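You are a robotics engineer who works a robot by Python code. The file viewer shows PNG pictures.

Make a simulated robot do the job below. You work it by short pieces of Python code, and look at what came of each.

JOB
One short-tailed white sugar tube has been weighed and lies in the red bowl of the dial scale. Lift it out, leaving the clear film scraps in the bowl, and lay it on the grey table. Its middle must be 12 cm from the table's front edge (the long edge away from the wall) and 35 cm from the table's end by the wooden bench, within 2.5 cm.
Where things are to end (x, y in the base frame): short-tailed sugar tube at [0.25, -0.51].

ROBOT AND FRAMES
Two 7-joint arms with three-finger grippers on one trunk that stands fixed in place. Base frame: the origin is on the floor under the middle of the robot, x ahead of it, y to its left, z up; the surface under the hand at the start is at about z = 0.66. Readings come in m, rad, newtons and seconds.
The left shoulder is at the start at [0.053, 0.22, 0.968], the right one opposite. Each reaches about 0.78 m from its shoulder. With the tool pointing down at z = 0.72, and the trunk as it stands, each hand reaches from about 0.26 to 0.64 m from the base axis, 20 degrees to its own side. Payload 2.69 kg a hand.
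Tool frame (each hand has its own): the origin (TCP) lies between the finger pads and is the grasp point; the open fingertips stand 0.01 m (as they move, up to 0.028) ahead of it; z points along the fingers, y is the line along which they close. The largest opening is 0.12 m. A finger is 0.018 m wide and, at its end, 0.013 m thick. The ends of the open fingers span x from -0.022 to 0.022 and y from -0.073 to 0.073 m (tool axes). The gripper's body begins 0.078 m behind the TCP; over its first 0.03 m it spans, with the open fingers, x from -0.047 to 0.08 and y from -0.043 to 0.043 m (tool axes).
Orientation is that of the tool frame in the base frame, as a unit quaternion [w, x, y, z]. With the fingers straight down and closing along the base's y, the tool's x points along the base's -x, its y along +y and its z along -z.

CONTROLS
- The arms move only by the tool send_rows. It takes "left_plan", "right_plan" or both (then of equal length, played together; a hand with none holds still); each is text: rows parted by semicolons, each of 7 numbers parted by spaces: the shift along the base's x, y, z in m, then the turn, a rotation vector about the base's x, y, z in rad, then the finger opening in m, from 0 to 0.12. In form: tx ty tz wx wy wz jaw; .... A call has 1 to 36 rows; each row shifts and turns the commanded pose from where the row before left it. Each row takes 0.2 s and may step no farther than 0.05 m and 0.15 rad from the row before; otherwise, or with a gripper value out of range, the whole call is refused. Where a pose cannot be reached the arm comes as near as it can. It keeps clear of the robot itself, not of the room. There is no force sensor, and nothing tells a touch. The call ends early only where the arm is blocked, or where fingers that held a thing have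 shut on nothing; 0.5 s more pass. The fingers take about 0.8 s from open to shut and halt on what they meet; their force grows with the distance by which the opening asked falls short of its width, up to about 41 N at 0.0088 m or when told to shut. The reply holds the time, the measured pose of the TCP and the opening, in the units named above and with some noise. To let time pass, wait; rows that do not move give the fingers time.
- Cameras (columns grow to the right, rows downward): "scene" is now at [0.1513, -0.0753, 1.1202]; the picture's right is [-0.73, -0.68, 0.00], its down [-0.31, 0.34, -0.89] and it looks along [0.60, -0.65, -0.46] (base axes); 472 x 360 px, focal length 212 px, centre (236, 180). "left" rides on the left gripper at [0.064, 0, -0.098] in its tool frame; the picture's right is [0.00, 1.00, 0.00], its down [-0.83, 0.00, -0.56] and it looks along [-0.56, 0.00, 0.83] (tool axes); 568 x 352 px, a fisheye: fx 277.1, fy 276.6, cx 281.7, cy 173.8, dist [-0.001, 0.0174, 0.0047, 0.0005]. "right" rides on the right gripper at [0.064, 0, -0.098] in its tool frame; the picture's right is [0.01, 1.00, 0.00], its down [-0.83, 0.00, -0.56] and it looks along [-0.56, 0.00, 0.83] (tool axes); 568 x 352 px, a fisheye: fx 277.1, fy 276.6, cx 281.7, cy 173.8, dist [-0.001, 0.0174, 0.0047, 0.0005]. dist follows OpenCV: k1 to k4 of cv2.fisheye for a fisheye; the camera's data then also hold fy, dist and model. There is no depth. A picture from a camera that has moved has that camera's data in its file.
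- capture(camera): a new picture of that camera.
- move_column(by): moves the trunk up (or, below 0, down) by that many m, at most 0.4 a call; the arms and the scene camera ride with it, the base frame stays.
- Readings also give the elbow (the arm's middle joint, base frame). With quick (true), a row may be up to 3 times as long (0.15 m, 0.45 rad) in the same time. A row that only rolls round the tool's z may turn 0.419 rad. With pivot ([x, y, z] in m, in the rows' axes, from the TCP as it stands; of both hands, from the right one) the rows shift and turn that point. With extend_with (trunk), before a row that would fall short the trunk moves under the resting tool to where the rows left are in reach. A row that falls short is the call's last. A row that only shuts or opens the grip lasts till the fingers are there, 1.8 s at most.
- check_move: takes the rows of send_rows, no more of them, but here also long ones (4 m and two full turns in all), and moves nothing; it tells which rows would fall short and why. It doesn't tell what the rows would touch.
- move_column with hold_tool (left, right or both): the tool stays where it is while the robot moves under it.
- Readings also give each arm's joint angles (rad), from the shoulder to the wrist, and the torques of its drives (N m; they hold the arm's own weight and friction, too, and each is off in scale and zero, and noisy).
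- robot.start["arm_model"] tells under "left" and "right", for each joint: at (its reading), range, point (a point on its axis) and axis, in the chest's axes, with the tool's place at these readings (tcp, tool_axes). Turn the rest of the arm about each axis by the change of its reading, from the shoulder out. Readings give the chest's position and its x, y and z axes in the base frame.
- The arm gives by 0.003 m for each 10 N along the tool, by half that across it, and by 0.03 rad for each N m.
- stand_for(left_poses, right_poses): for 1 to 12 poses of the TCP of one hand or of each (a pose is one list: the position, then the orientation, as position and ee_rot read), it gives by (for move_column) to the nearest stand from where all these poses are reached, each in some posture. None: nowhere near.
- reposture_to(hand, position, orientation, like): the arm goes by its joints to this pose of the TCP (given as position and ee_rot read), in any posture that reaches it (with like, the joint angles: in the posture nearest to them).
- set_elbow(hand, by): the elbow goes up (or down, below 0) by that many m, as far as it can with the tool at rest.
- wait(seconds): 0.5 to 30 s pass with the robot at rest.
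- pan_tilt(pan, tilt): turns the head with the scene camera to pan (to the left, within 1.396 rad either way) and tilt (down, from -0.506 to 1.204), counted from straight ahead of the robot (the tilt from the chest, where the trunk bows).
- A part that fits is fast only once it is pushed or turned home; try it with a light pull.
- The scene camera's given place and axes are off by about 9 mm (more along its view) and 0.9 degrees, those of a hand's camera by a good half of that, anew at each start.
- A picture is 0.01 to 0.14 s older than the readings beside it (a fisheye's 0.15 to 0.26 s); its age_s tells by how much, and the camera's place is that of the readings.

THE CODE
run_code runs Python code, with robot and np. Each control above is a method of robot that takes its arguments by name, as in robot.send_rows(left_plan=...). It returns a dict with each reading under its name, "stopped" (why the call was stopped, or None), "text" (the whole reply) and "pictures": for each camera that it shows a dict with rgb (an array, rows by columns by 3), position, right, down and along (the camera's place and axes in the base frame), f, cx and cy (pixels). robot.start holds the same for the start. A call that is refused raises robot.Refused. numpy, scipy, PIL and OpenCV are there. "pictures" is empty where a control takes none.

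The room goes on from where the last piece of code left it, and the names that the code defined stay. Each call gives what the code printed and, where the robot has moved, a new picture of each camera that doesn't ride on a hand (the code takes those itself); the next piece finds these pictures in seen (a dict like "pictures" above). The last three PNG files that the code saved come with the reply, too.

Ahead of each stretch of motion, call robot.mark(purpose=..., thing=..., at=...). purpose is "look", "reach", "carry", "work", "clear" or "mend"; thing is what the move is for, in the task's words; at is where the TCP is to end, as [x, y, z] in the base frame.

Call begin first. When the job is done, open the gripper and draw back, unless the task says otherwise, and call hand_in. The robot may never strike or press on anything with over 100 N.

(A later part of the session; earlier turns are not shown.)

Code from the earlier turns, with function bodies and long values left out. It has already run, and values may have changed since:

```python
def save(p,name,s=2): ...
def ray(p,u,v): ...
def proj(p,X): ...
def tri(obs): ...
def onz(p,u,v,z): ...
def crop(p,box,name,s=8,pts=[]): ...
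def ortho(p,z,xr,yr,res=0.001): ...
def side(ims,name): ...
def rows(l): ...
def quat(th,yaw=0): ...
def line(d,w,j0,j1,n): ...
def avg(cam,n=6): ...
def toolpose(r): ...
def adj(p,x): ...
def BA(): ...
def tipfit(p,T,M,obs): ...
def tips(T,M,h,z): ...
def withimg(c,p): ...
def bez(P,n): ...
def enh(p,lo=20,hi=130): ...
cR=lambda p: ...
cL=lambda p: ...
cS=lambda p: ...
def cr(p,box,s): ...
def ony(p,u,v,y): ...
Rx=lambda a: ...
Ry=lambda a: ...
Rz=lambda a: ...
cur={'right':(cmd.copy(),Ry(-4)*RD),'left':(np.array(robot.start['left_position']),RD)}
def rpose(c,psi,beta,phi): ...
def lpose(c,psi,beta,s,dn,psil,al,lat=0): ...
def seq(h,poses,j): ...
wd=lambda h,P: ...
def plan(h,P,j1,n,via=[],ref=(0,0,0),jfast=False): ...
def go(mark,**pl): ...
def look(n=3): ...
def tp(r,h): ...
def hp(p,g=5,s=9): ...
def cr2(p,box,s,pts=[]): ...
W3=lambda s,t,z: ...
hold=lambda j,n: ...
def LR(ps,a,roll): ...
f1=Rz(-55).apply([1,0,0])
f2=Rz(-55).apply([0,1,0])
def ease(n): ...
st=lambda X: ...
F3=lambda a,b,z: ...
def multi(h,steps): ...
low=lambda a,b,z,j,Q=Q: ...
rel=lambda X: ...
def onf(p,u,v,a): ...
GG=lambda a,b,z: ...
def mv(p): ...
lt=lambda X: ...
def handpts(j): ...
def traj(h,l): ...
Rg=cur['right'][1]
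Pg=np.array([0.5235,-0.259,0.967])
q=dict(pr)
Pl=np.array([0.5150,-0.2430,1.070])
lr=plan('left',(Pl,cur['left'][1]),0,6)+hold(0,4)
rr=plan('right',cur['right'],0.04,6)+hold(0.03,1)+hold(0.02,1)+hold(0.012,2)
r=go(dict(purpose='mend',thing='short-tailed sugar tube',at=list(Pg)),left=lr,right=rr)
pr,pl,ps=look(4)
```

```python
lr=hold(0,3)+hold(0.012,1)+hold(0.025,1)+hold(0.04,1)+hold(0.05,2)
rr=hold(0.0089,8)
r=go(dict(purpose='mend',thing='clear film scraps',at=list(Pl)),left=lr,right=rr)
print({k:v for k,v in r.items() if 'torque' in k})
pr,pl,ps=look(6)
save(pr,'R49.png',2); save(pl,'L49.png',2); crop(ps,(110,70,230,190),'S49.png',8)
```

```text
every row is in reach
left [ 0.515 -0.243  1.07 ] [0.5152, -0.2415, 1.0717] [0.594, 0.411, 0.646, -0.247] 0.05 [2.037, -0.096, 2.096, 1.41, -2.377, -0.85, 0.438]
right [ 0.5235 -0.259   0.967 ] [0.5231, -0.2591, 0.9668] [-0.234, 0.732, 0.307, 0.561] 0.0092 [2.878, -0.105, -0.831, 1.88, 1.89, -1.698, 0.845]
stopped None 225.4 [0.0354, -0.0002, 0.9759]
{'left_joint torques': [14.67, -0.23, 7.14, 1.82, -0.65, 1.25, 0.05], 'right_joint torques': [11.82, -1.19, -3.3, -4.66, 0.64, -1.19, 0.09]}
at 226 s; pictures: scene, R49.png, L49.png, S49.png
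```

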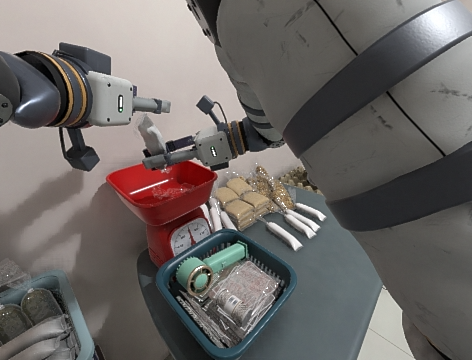

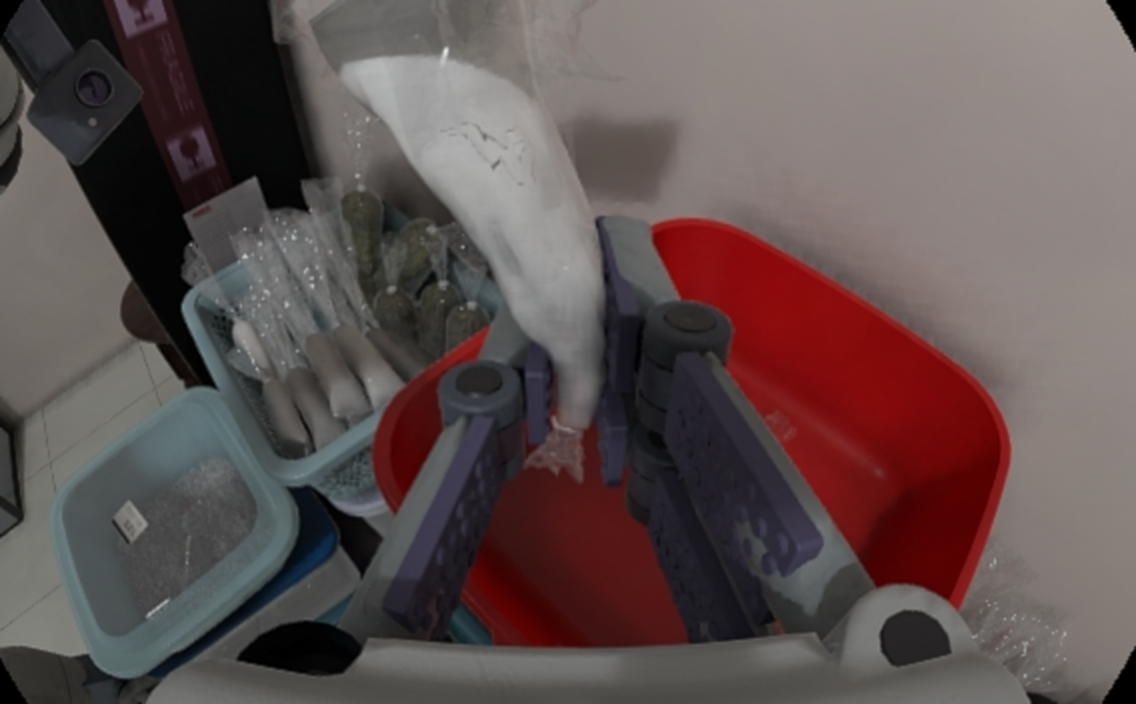

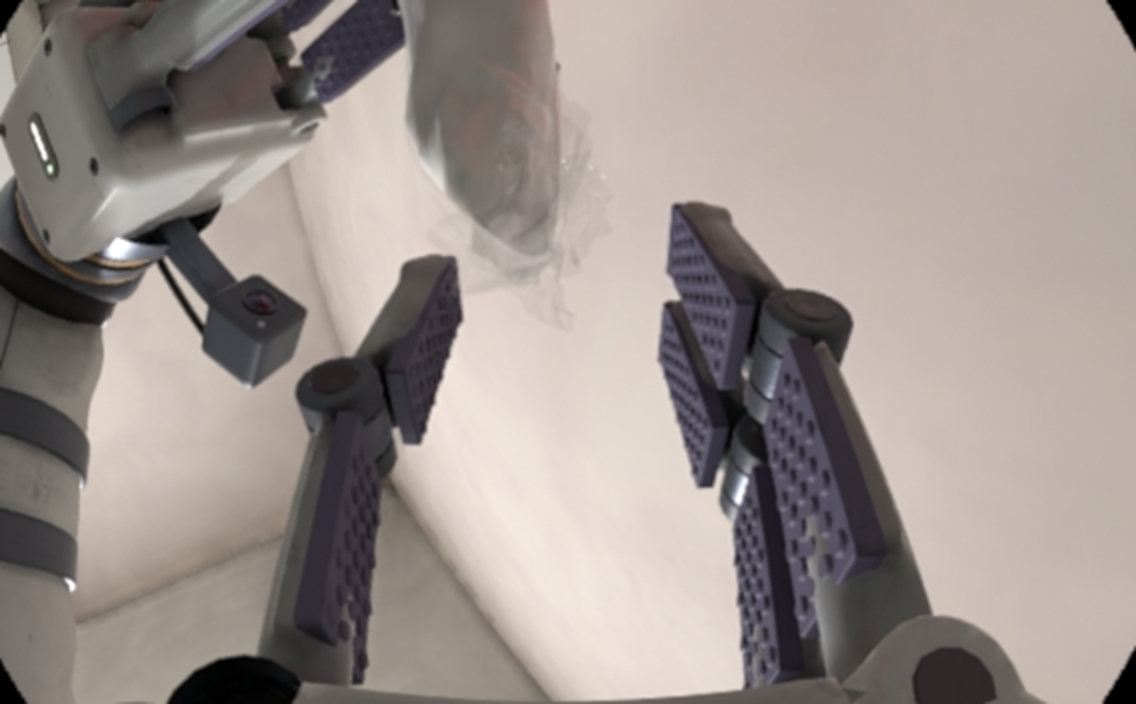

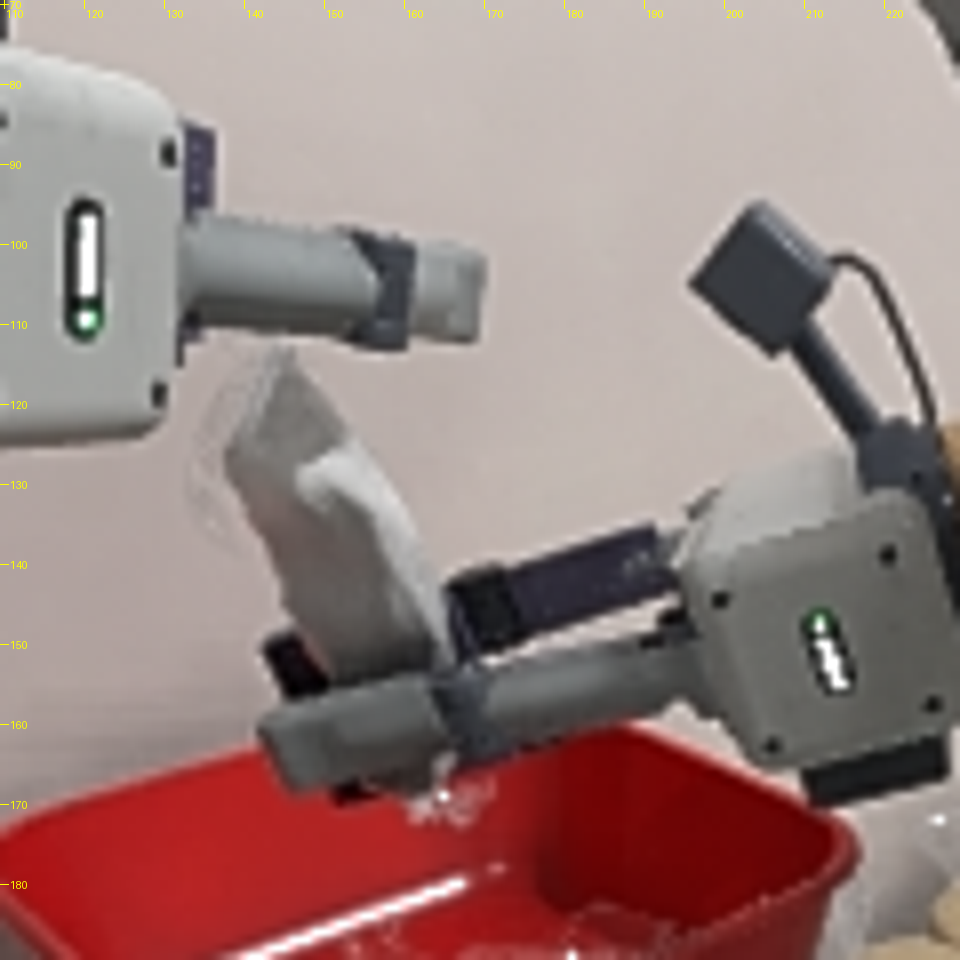

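```python
pr,pl,ps=look(16)
crop(enh(pl,100,215),(190,10,330,180),'a.png',7)
crop(enh(pr,70,170),(120,0,330,120),'c.png',6)
crop(enh(ps,120,215),(122,100,178,160),'b.png',16)
pr49,pl49,ps49=pr,pl,ps
```

```text
at 229 s; pictures: a.png, c.png, b.png
```

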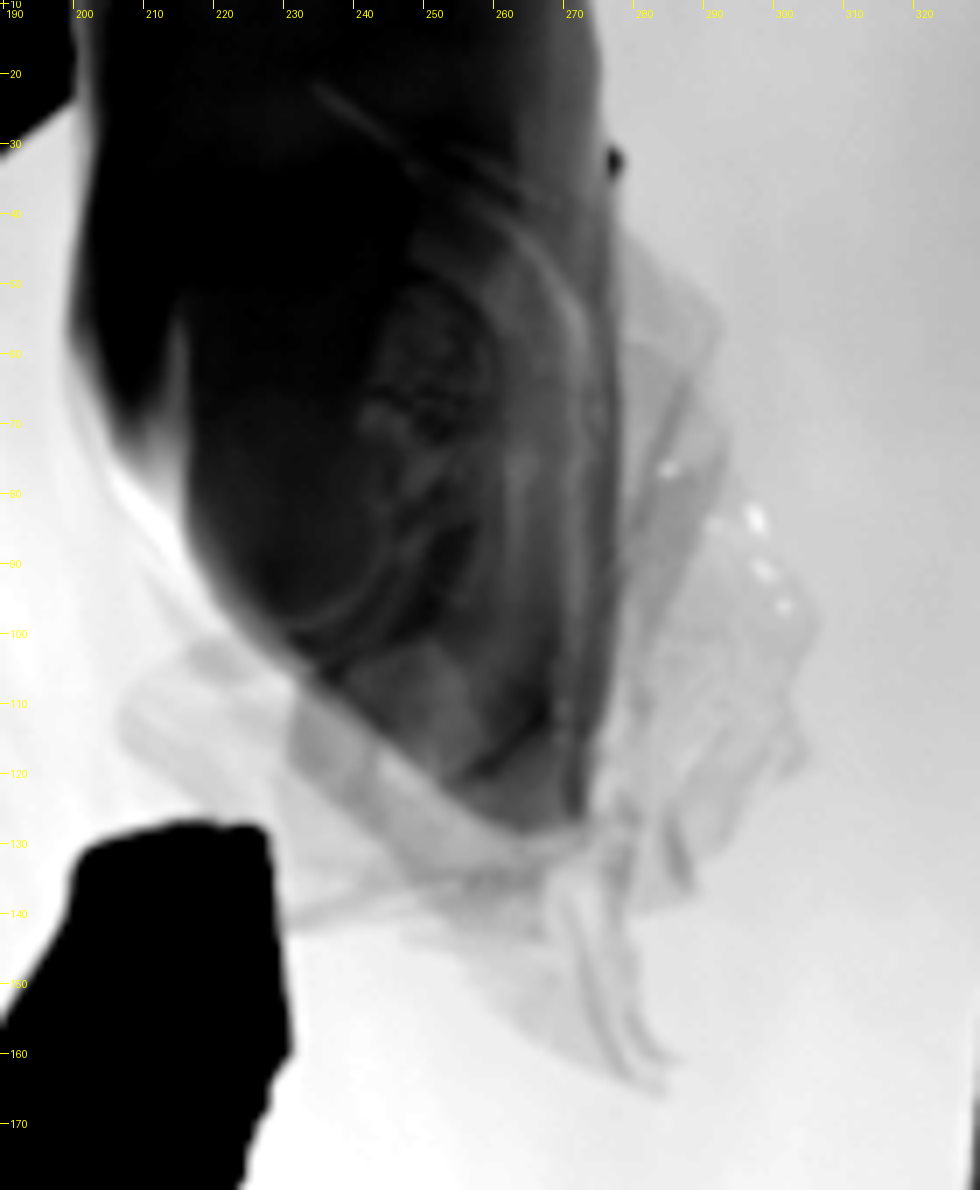

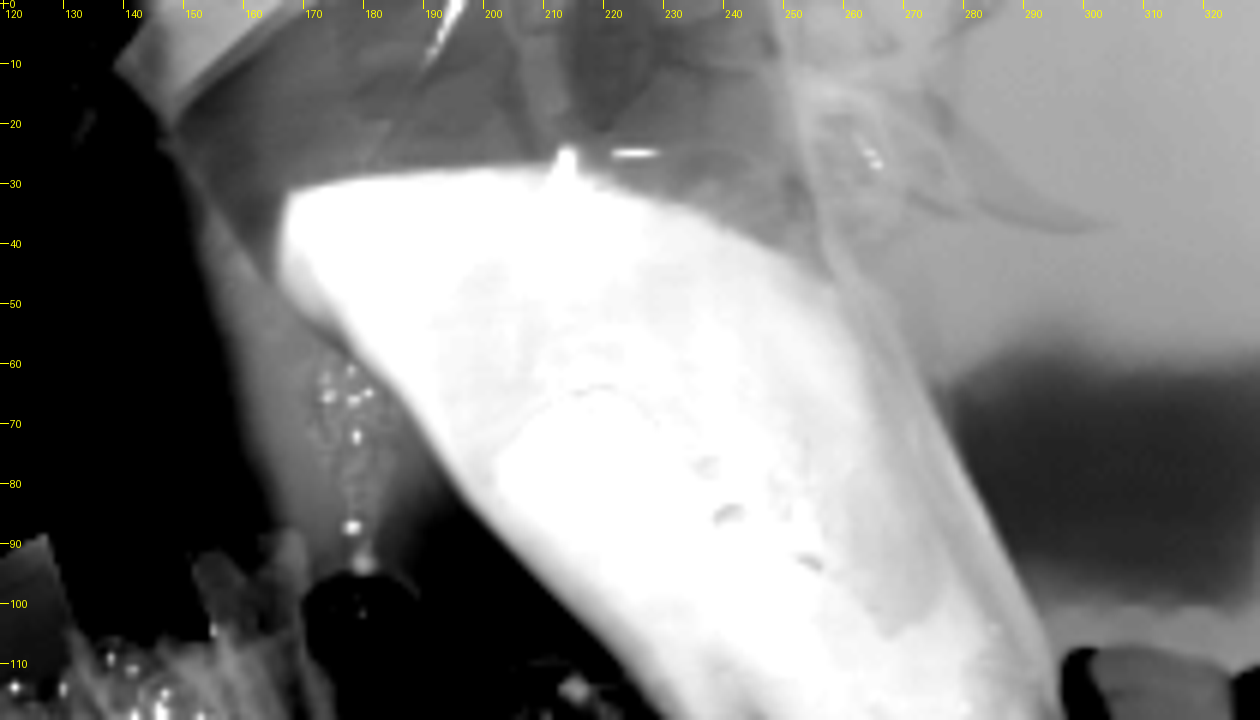

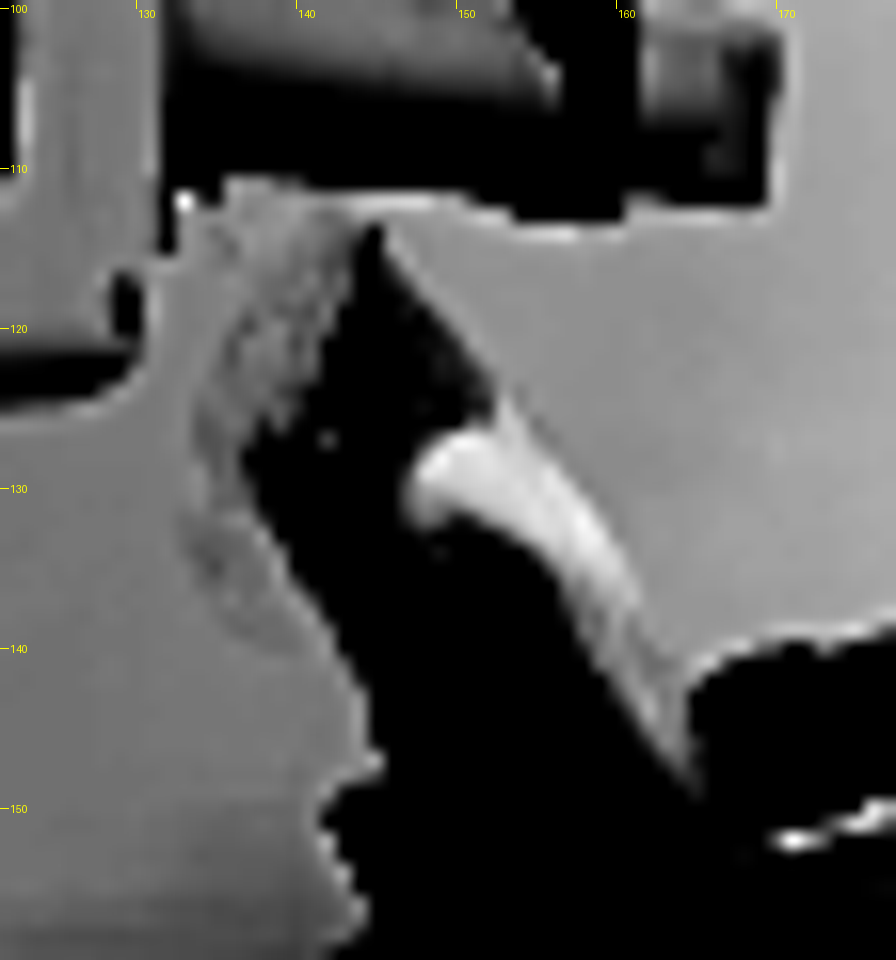

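```python
pr,pl,ps=look(10)
def gam(p,lo,hi):
    q=dict(p); q['rgb']=(np.clip((p['rgb'].astype(float)-lo)/(hi-lo),0,1)*255).astype('u1'); return q
crop(gam(pl,80,210),(180,0,330,180),'a.png',6)
crop(gam(pr,0,190),(100,0,330,130),'c.png',5)
crop(gam(ps,80,215),(122,100,178,160),'b.png',16)
```

```text
at 232 s; pictures: a.png, c.png, b.png
```

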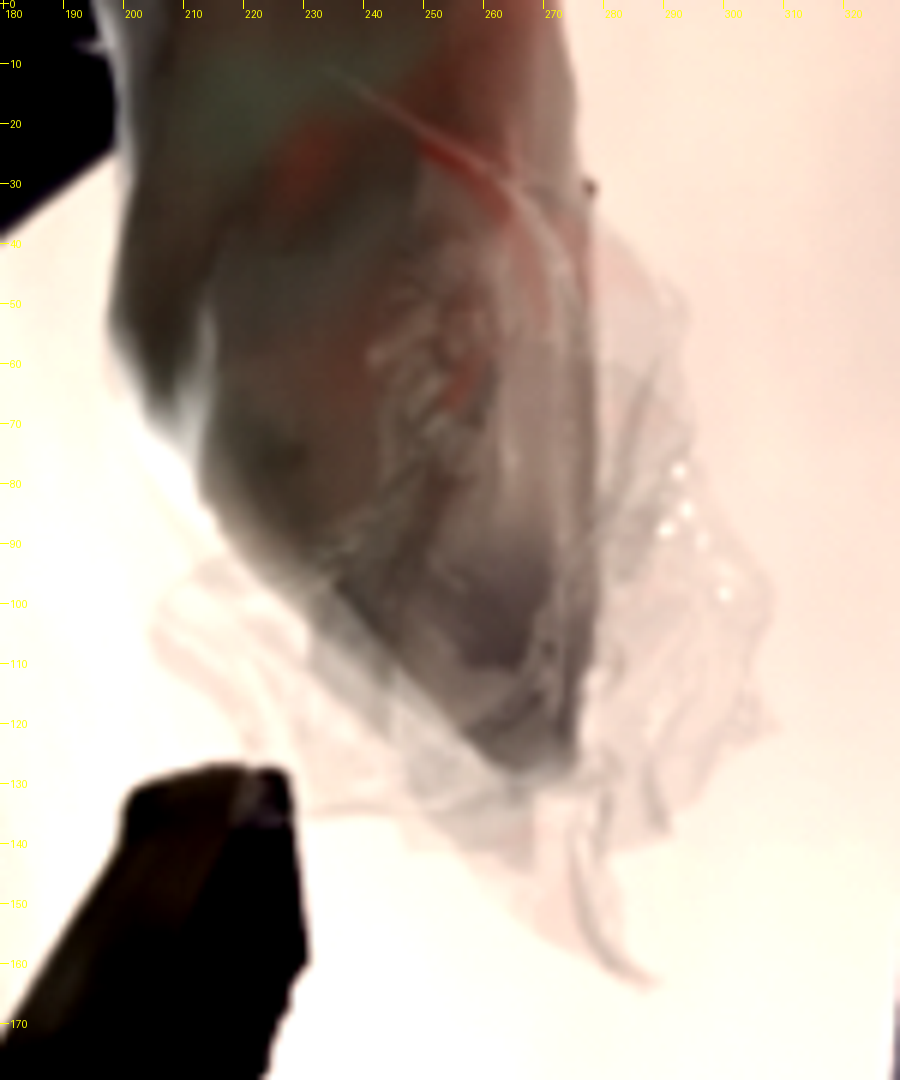

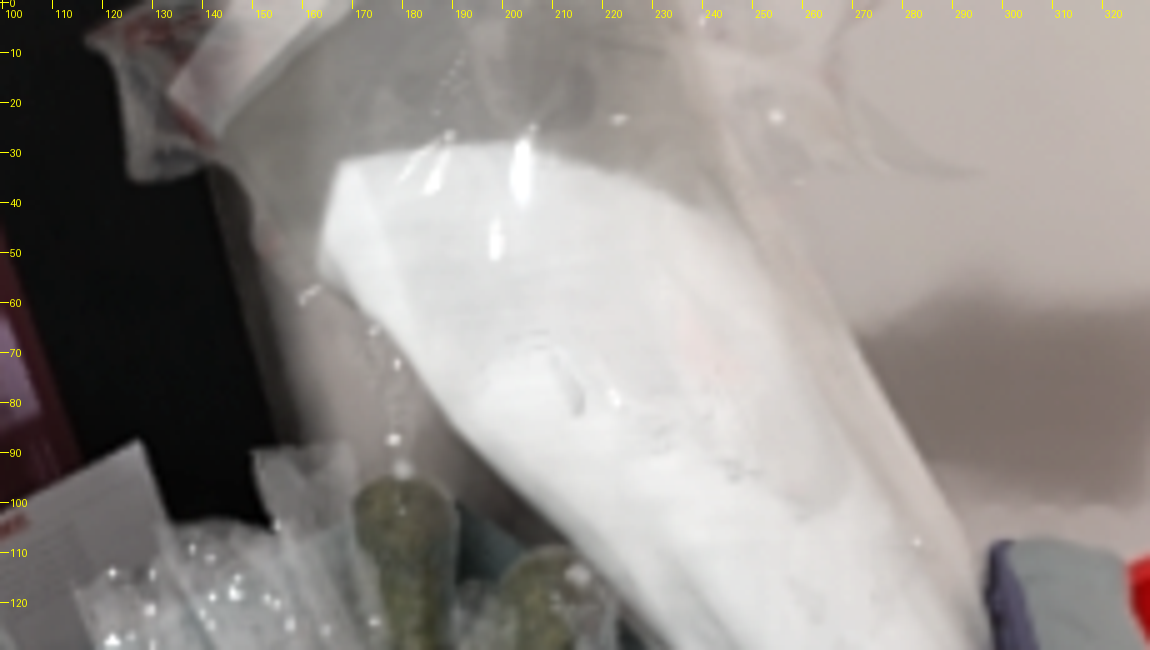

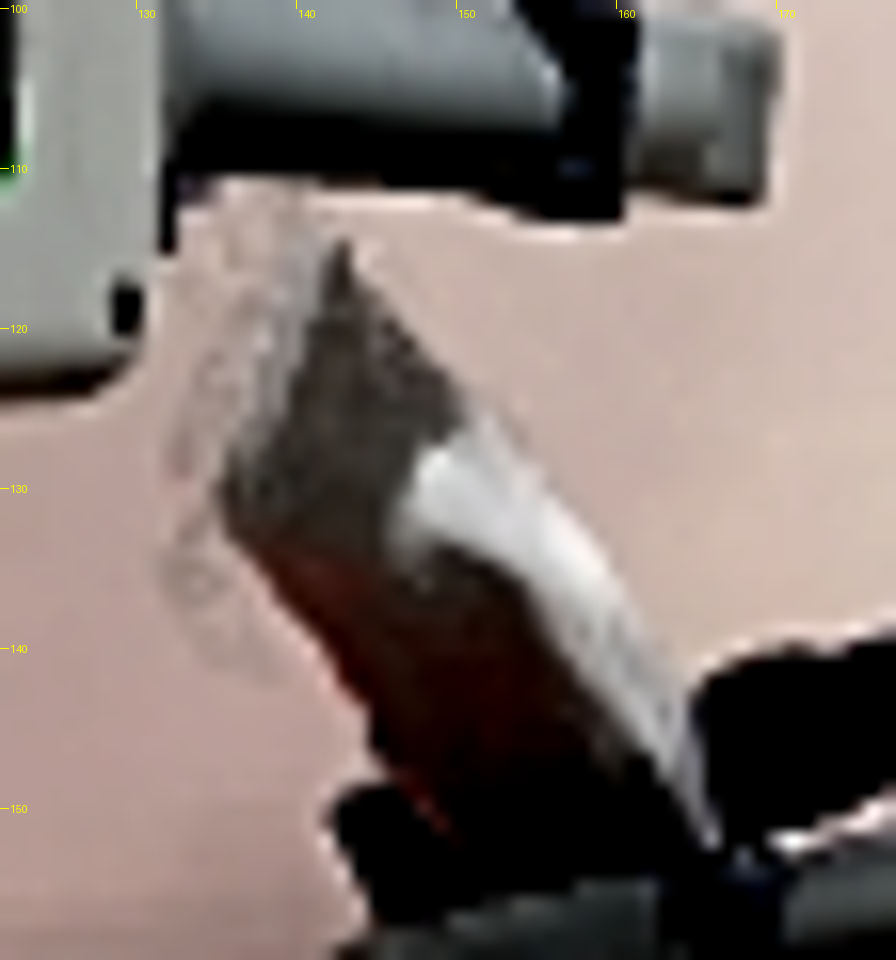

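```python
def F(X):
    d=np.array(X)-np.array([0.5235,-0.259,0]); return np.round([d@f1,d@f2,d[2]],4)
for nm,obs in dict(near=[(pr,143,28),(ps,135,131),(pl,268,128)],near2=[(pr,143,28),(ps,135,131)],far=[(ps,143,114),(pl,268,128)],far2=[(ps,143,114),(pl,232,100)],near3=[(ps,135,131),(pl,235,97),(pr,143,28)],
                   Atip=[(pl,233,10),(pr,160,60)],Atip2=[(pl,233,10),(ps,140,143)],Ac=[(pl,294,52),(ps,131,135)],Ad=[(pl,308,120),(ps,131,120)],Ae=[(pr,125,35),(ps,131,135)],Af=[(pr,117,7),(ps,132,128)],horn=[(pr,296,34),(pl,205,104)],tip=[(pl,289,163),(ps,134,112)],
                   sh=[(pr,167,32),(ps,147,129)],sh2=[(pr,163,53),(ps,146,133)]).items():
    X,e=tri(obs); print(nm,X,F(X),e,[proj(p,X).round(0) for p in (pr,pl,ps)])
```

```text
near [ 0.4959 -0.2088  1.036 ] [-0.057   0.0062  1.036 ] [array([ -2. , -15.3]), array([-2.4, -1.6]), array([-23.6, -32.2])] [array([141.,  13.]), array([245.,  96.]), array([133., 129.])]
near2 [ 0.4947 -0.2118  1.0319] [-0.0552  0.0035  1.0319] [array([ 0. , -3.4]), array([0.4, 0.8])] [array([143.,  25.]), array([232.,  81.]), array([135., 132.])]
far [ 0.5159 -0.238   1.0533] [-0.0216  0.0058  1.0533] [array([-0.1, -0.2]), array([-0.6, -0.7])] [array([224., -44.]), array([267., 127.]), array([143., 114.])]
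far2 [ 0.5065 -0.2366  1.0471] [-0.0281 -0.0011  1.0471] [array([2.4, 4.6]), array([11.4, 18.5])] [array([197., -20.]), array([243., 119.]), array([145., 119.])]
near3 [ 0.4944 -0.2117  1.0334] [-0.0554  0.0033  1.0334] [array([ 0.2, -0.1]), array([ -3. , -10.3]), array([-1.6, -6.7])] [array([141.,  21.]), array([232.,  87.]), array([135., 131.])]
Atip [ 0.4984 -0.2107  1.0146] [-0.054   0.0071  1.0146] [array([0.4, 0.4]), array([-0.1,  0.3])] [array([160.,  60.]), array([233.,  10.]), array([136., 142.])]
Atip2 [ 0.5017 -0.2182  1.012 ] [-0.0459  0.0055  1.012 ] [array([-1.1, -2.7]), array([-0.1, -0.5])] [array([176.,  68.]), array([232.,   7.]), array([140., 142.])]
Ac [ 0.5124 -0.2101  1.0258] [-0.0464  0.019   1.0258] [array([-4. , -6.2]), array([-0.7, -1.2])] [array([184.,  24.]), array([290.,  46.]), array([130., 134.])]
Ad [ 0.5178 -0.2166  1.0475] [-0.038   0.0197  1.0475] [array([-4.2, -4.4]), array([-1. , -0.9])] [array([197., -29.]), array([304., 116.]), array([130., 119.])]
Ae [ 0.4893 -0.2025  1.0289] [-0.0659  0.0044  1.0289] [array([ 0. , -1.9]), array([0.3, 0.5])] [array([125.,  33.]), array([223.,  70.]), array([131., 136.])]
Af [ 0.4881 -0.2053  1.0403] [-0.0643  0.0018  1.0403] [array([0. , 1.1]), array([-0.1, -0.3])] [array([117.,   8.]), array([224., 123.]), array([132., 128.])]
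horn [ 0.5056 -0.2779  1.0407] [ 0.0052 -0.0255  1.0407] [array([  1., -10.]), array([-2.4, -3.7])] [array([297.,  24.]), array([203., 100.]), array([169., 119.])]
tip [ 0.5105 -0.2206  1.0603] [-0.0389  0.0114  1.0603] [array([-4.7, -4.5]), array([-1.2, -1. ])] [array([181., -60.]), array([284., 158.]), array([133., 111.])]
sh [ 0.496  -0.2315  1.0323] [-0.0383 -0.0068  1.0323] [array([ 0.1, -1.4]), array([0.1, 0.3])] [array([167.,  31.]), array([211.,  84.]), array([147., 129.])]
sh2 [ 0.4945 -0.2285  1.0257] [-0.0416 -0.0063  1.0257] [array([ 0.1, -4.3]), array([0.5, 0.9])] [array([163.,  49.]), array([205.,  64.]), array([147., 134.])]
at 232 s; pictures: none, as the robot has not moved
```

```python
def W(a,b,z): return np.array([0.5235,-0.259,0])+a*f1+b*f2+np.array([0,0,z])
Rg2=Rg*Rz(27); Q=Rg2*Rg.inv()
for nm,x in dict(near=(-.055,.003,1.033),far=(-.022,.006,1.053),lo=(-.054,.007,1.015),e1=(-.066,.004,1.029),e2=(-.064,.002,1.04),b1=(-.046,.019,1.026),b2=(-.038,.02,1.047),top=(-.039,.011,1.06),horn=(.005,-.025,1.04)).items():
    print(nm,F(Pg+Q.apply(W(*x)-Pg)))
RL=LR(-68,5,0); tipP=W(-0.026,0.012,1.046); Pl=tipP-RL.apply([0,0,0.026+0.025])
lr=plan('left',(Pl,RL),0.05,8,via=[cur['left'][0]-0.05*f1+0.01*f2]); rr=plan('right',(Pg,Rg2),0.0089,6)+hold(0.0089,2)
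r=go(dict(purpose='mend',thing='clear film scraps',at=list(Pl)),left=lr,right=rr)
pr,pl,ps=look(5)
save(pr,'R50.png',2); save(pl,'L50.png',2); crop(ps,(110,70,230,190),'S50.png',8)
```

```text
near [-0.0201  0.0136  1.0495]
far [0.0185 0.0131 1.053 ]
lo [-0.0266  0.0166  1.0325]
e1 [-0.0315  0.0159  1.0505]
e2 [-0.0251  0.0142  1.0597]
b1 [-0.0135  0.0279  1.0377]
b2 [0.003  0.0289 1.053 ]
top [0.0068 0.0207 1.0661]
horn [ 0.0338 -0.0218  1.033 ]
every row is in reach
left [ 0.4994 -0.1837  1.0504] [0.4982, -0.1824, 1.0515] [0.56, 0.412, 0.61, -0.38] 0.05 [1.859, 0.147, 2.169, 1.62, -2.032, -0.675, 0.234]
right [ 0.5235 -0.259   0.967 ] [0.525, -0.259, 0.966] [-0.358, 0.783, 0.126, 0.492] 0.0092 [2.906, -0.077, -0.791, 1.881, 1.864, -1.649, 1.302]
stopped None 236.2 [0.0358, 0.0003, 0.9764]
at 237 s; pictures: scene, R50.png, L50.png, S50.png
```

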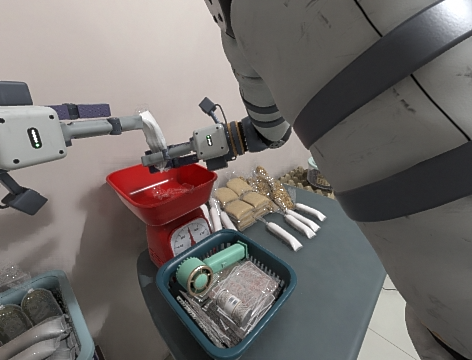

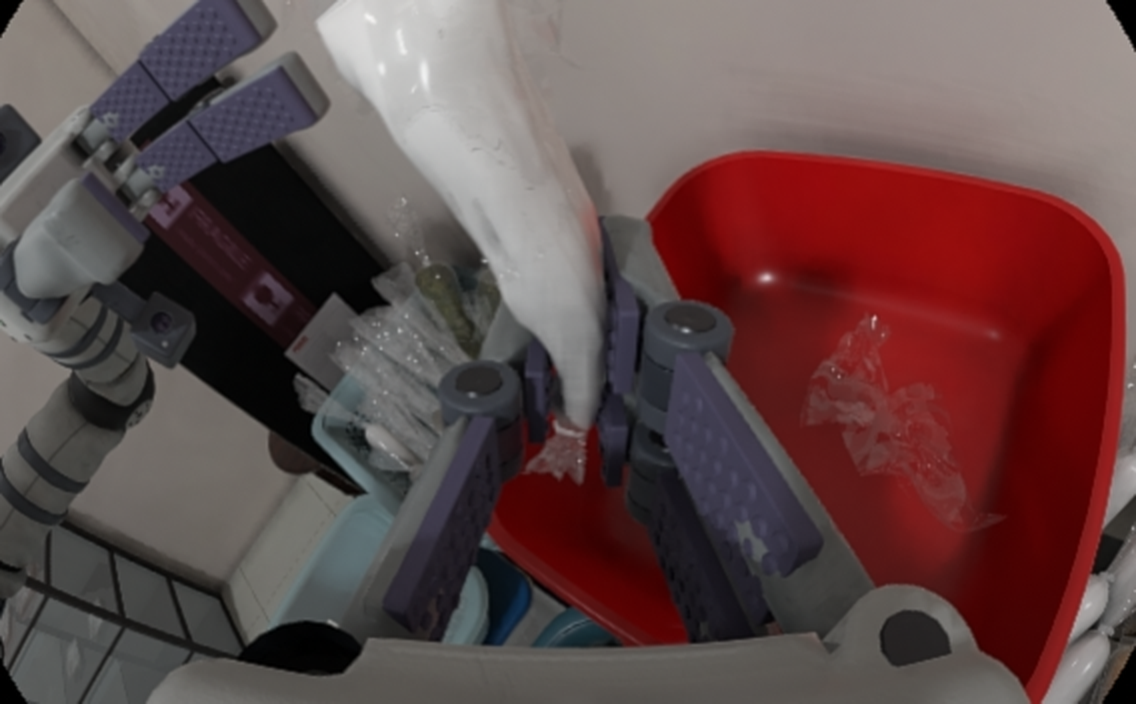

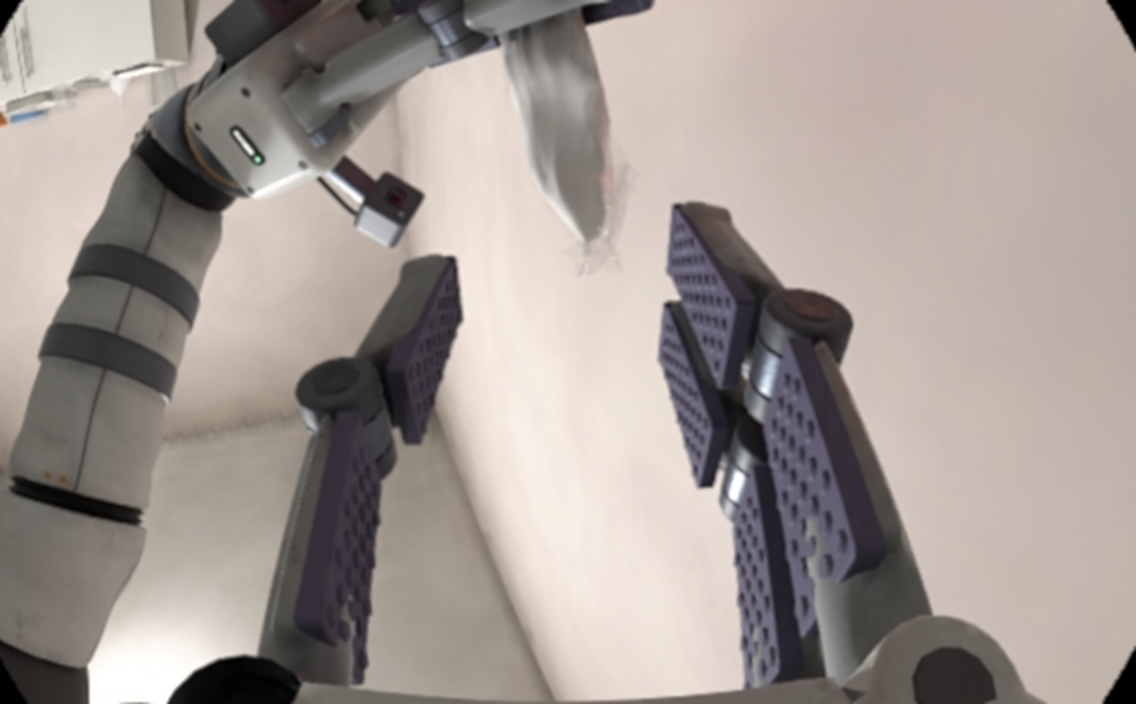

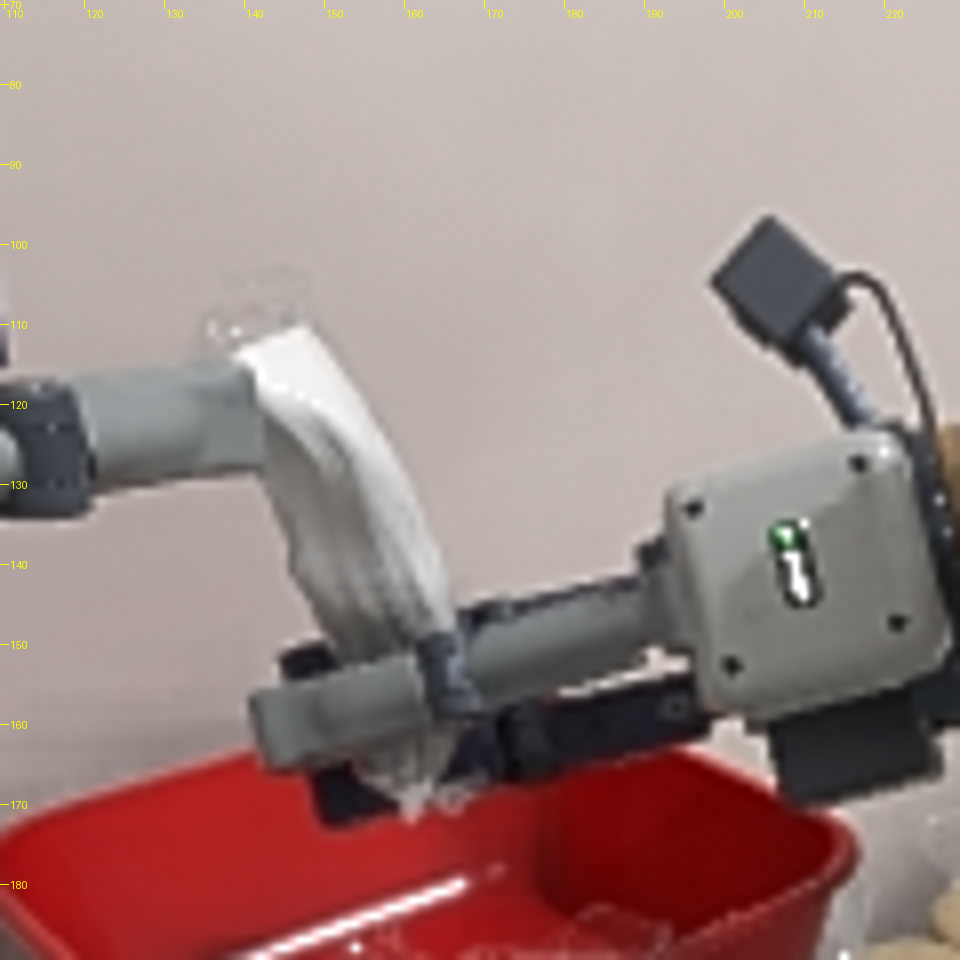

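```python
pr,pl,ps=look(12)
crop(gam(pl,110,225),(245,50,345,160),'a.png',9)
crop(gam(pr,40,200),(120,0,330,110),'c.png',5)
crop(gam(ps,110,225),(122,92,178,152),'b.png',16)
pr50,pl50,ps50=pr,pl,ps
```

```text
at 240 s; pictures: a.png, c.png, b.png
```

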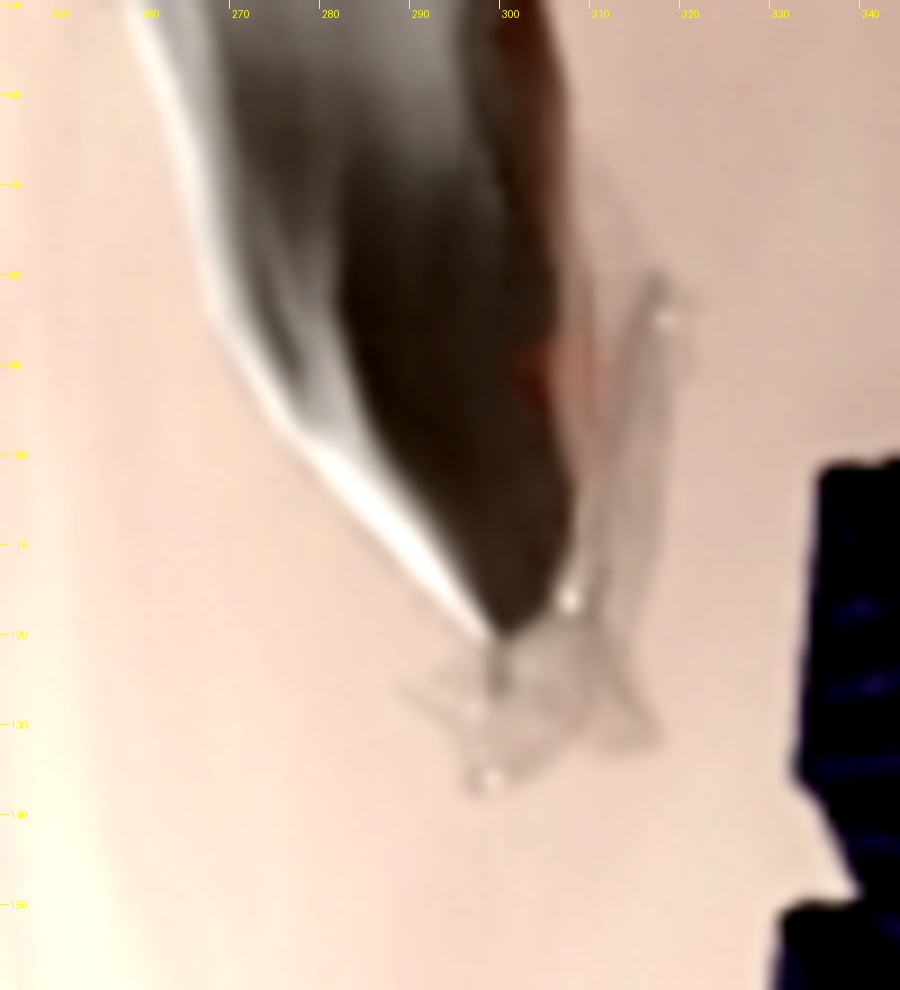

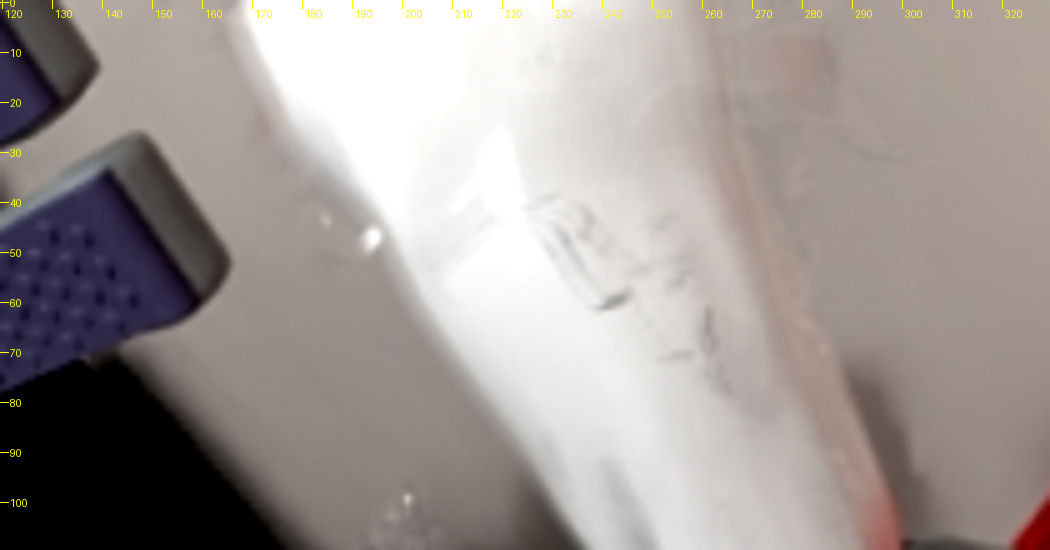

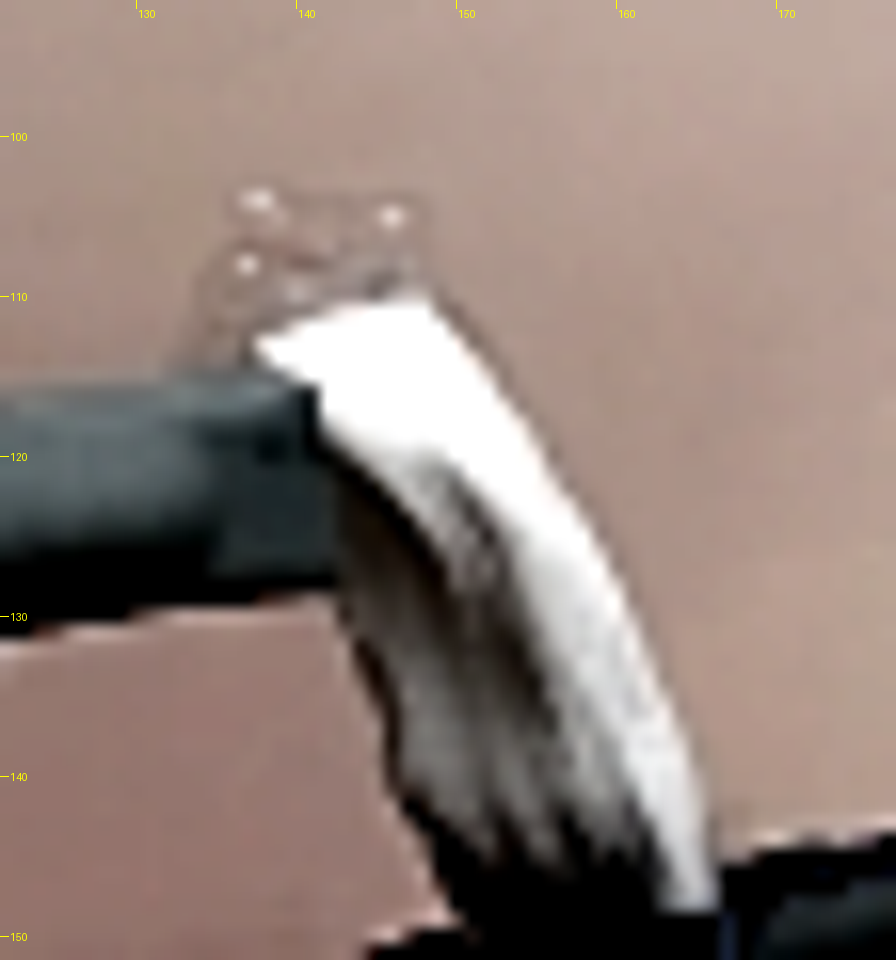

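```python
for nm,obs in dict(near=[(ps,137,113),(pl,300,120)],far=[(ps,148,110),(pl,300,118)],e2=[(ps,134,108),(pl,317,132)],top=[(ps,137.5,104),(pl,298,137)],top2=[(ps,147,104),(pl,289,126)],
                   lo=[(pr,190,53),(pl,308,67)],lo2=[(pr,180,48),(pl,318,80)],sh=[(ps,148,121),(pl,279,97)]).items():
    X,e=tri(obs); print(nm,X,F(X),e,[proj(p,X).round(0) for p in (pr,pl,ps)])
Pm,Rm=tp(r,'left')
for d in (0.026,0.05,0.06,0.07): X=Pm+Rm@[0,0,d]; print(d,F(X),[proj(p,X).round(0) for p in (pr,pl,ps)])
crop(hp(pr,9,6),(130,0,330,110),'c.png',6)
```

```text
near [ 0.54   -0.2389  1.0523] [-0.007   0.025   1.0523] [array([0., 0.]), array([0. , 0.1])] [array([176., -14.]), array([300., 120.]), array([137., 113.])]
far [ 0.5497 -0.2621  1.0562] [0.0176 0.0197 1.0562] [array([-1.2, -1.3]), array([-1.9, -3.4])] [array([223., -56.]), array([298., 115.]), array([147., 109.])]
e2 [ 0.5519 -0.2393  1.0606] [2.0000e-04 3.4600e-02 1.0606e+00] [array([-0.8, -0.8]), array([-1.2, -2.1])] [array([187., -46.]), array([316., 130.]), array([133., 107.])]
top [ 0.5413 -0.2436  1.0662] [-0.0024  0.0234  1.0662] [array([0.2, 0.2]), array([0.4, 0.7])] [array([163., -50.]), array([298., 138.]), array([138., 104.])]
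top2 [ 0.5426 -0.261   1.0643] [0.0126 0.0145 1.0643] [array([0.3, 0.4]), array([0.5, 1. ])] [array([192., -68.]), array([290., 127.]), array([147., 104.])]
lo [ 0.5364 -0.2217  1.0201] [-0.0232  0.032   1.0201] [array([4.4, 6.2]), array([1.1, 6.5])] [array([194.,  59.]), array([309.,  74.]), array([132., 134.])]
lo2 [ 0.5377 -0.2138  1.0247] [-0.0289  0.0376  1.0247] [array([3. , 3.5]), array([0.3, 4.3])] [array([183.,  52.]), array([318.,  84.]), array([126., 132.])]
sh [ 0.5305 -0.2512  1.0388] [-0.0024  0.0102  1.0388] [array([-0.1, -0.2]), array([-0.3, -0.5])] [array([193.,  22.]), array([279.,  97.]), array([148., 121.])]
0.026 [-0.052   0.0173  1.0493] [array([98., 57.]), array([270., 141.]), array([126., 120.])]
0.05 [-0.0288  0.0118  1.0473] [array([128.,  38.]), array([271., 122.]), array([138., 119.])]
0.06 [-0.019   0.0096  1.0465] [array([144.,  29.]), array([271., 115.]), array([142., 118.])]
0.07 [-0.0093  0.0073  1.0456] [array([163.,  19.]), array([272., 109.]), array([147., 118.])]
at 240 s; pictures: c.png
```

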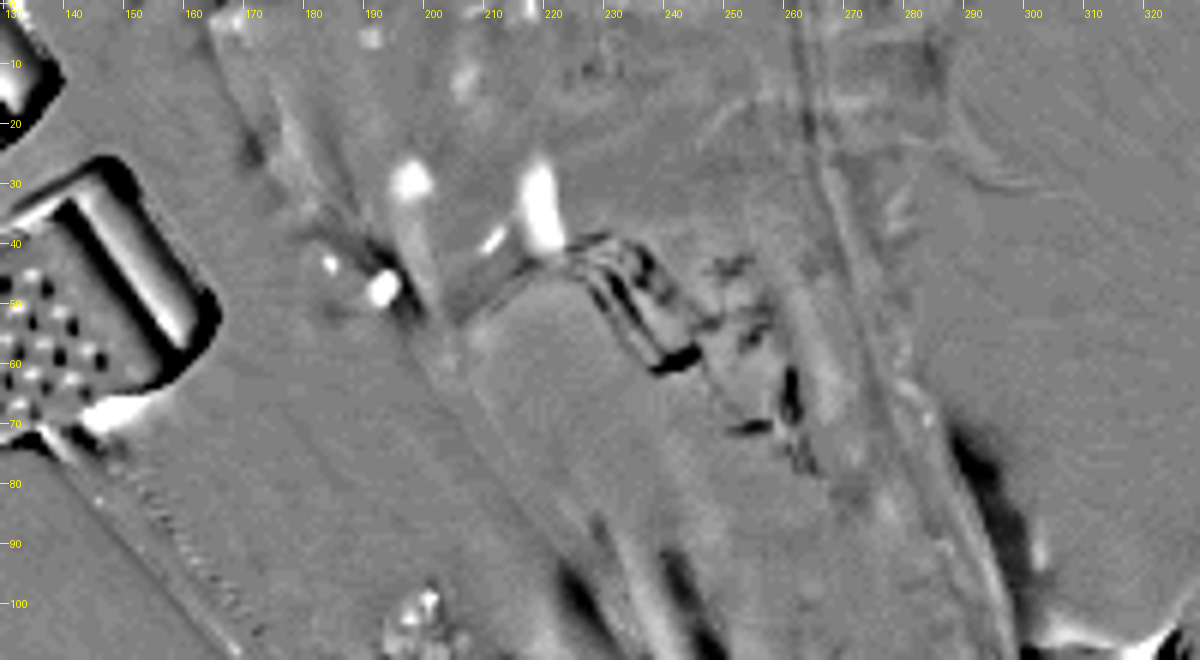

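```python
tipP=W(-0.016,0.030,1.040); Pl=tipP-RL.apply([0,0,0.026])
r=go(dict(purpose='mend',thing='clear film scraps',at=list(Pl)),left=plan('left',(Pl,RL),0.04,6,via=[Pl-RL.apply([0,0,0.025])]))
pr,pl,ps=look(10)
crop(gam(pl,90,225),(215,40,345,190),'a.png',7)
crop(gam(pr,20,200),(90,0,300,130),'c.png',5)
crop(gam(ps,80,225),(115,92,178,160),'b.png',14)
pr51,pl51,ps51=pr,pl,ps
```

```text
every row is in reach
left [ 0.5292 -0.2047  1.0423] [0.5302, -0.2028, 1.043] [0.56, 0.412, 0.612, -0.378] 0.039 [1.873, 0.063, 2.152, 1.428, -1.946, -0.616, 0.08]
right [ 0.5235 -0.259   0.967 ] [0.525, -0.259, 0.9661] [-0.358, 0.783, 0.126, 0.492] 0.0092 [2.904, -0.077, -0.789, 1.88, 1.864, -1.648, 1.3]
stopped None 243.6 [0.0355, -0.0003, 0.9779]
at 244 s; pictures: scene, a.png, c.png, b.png
```

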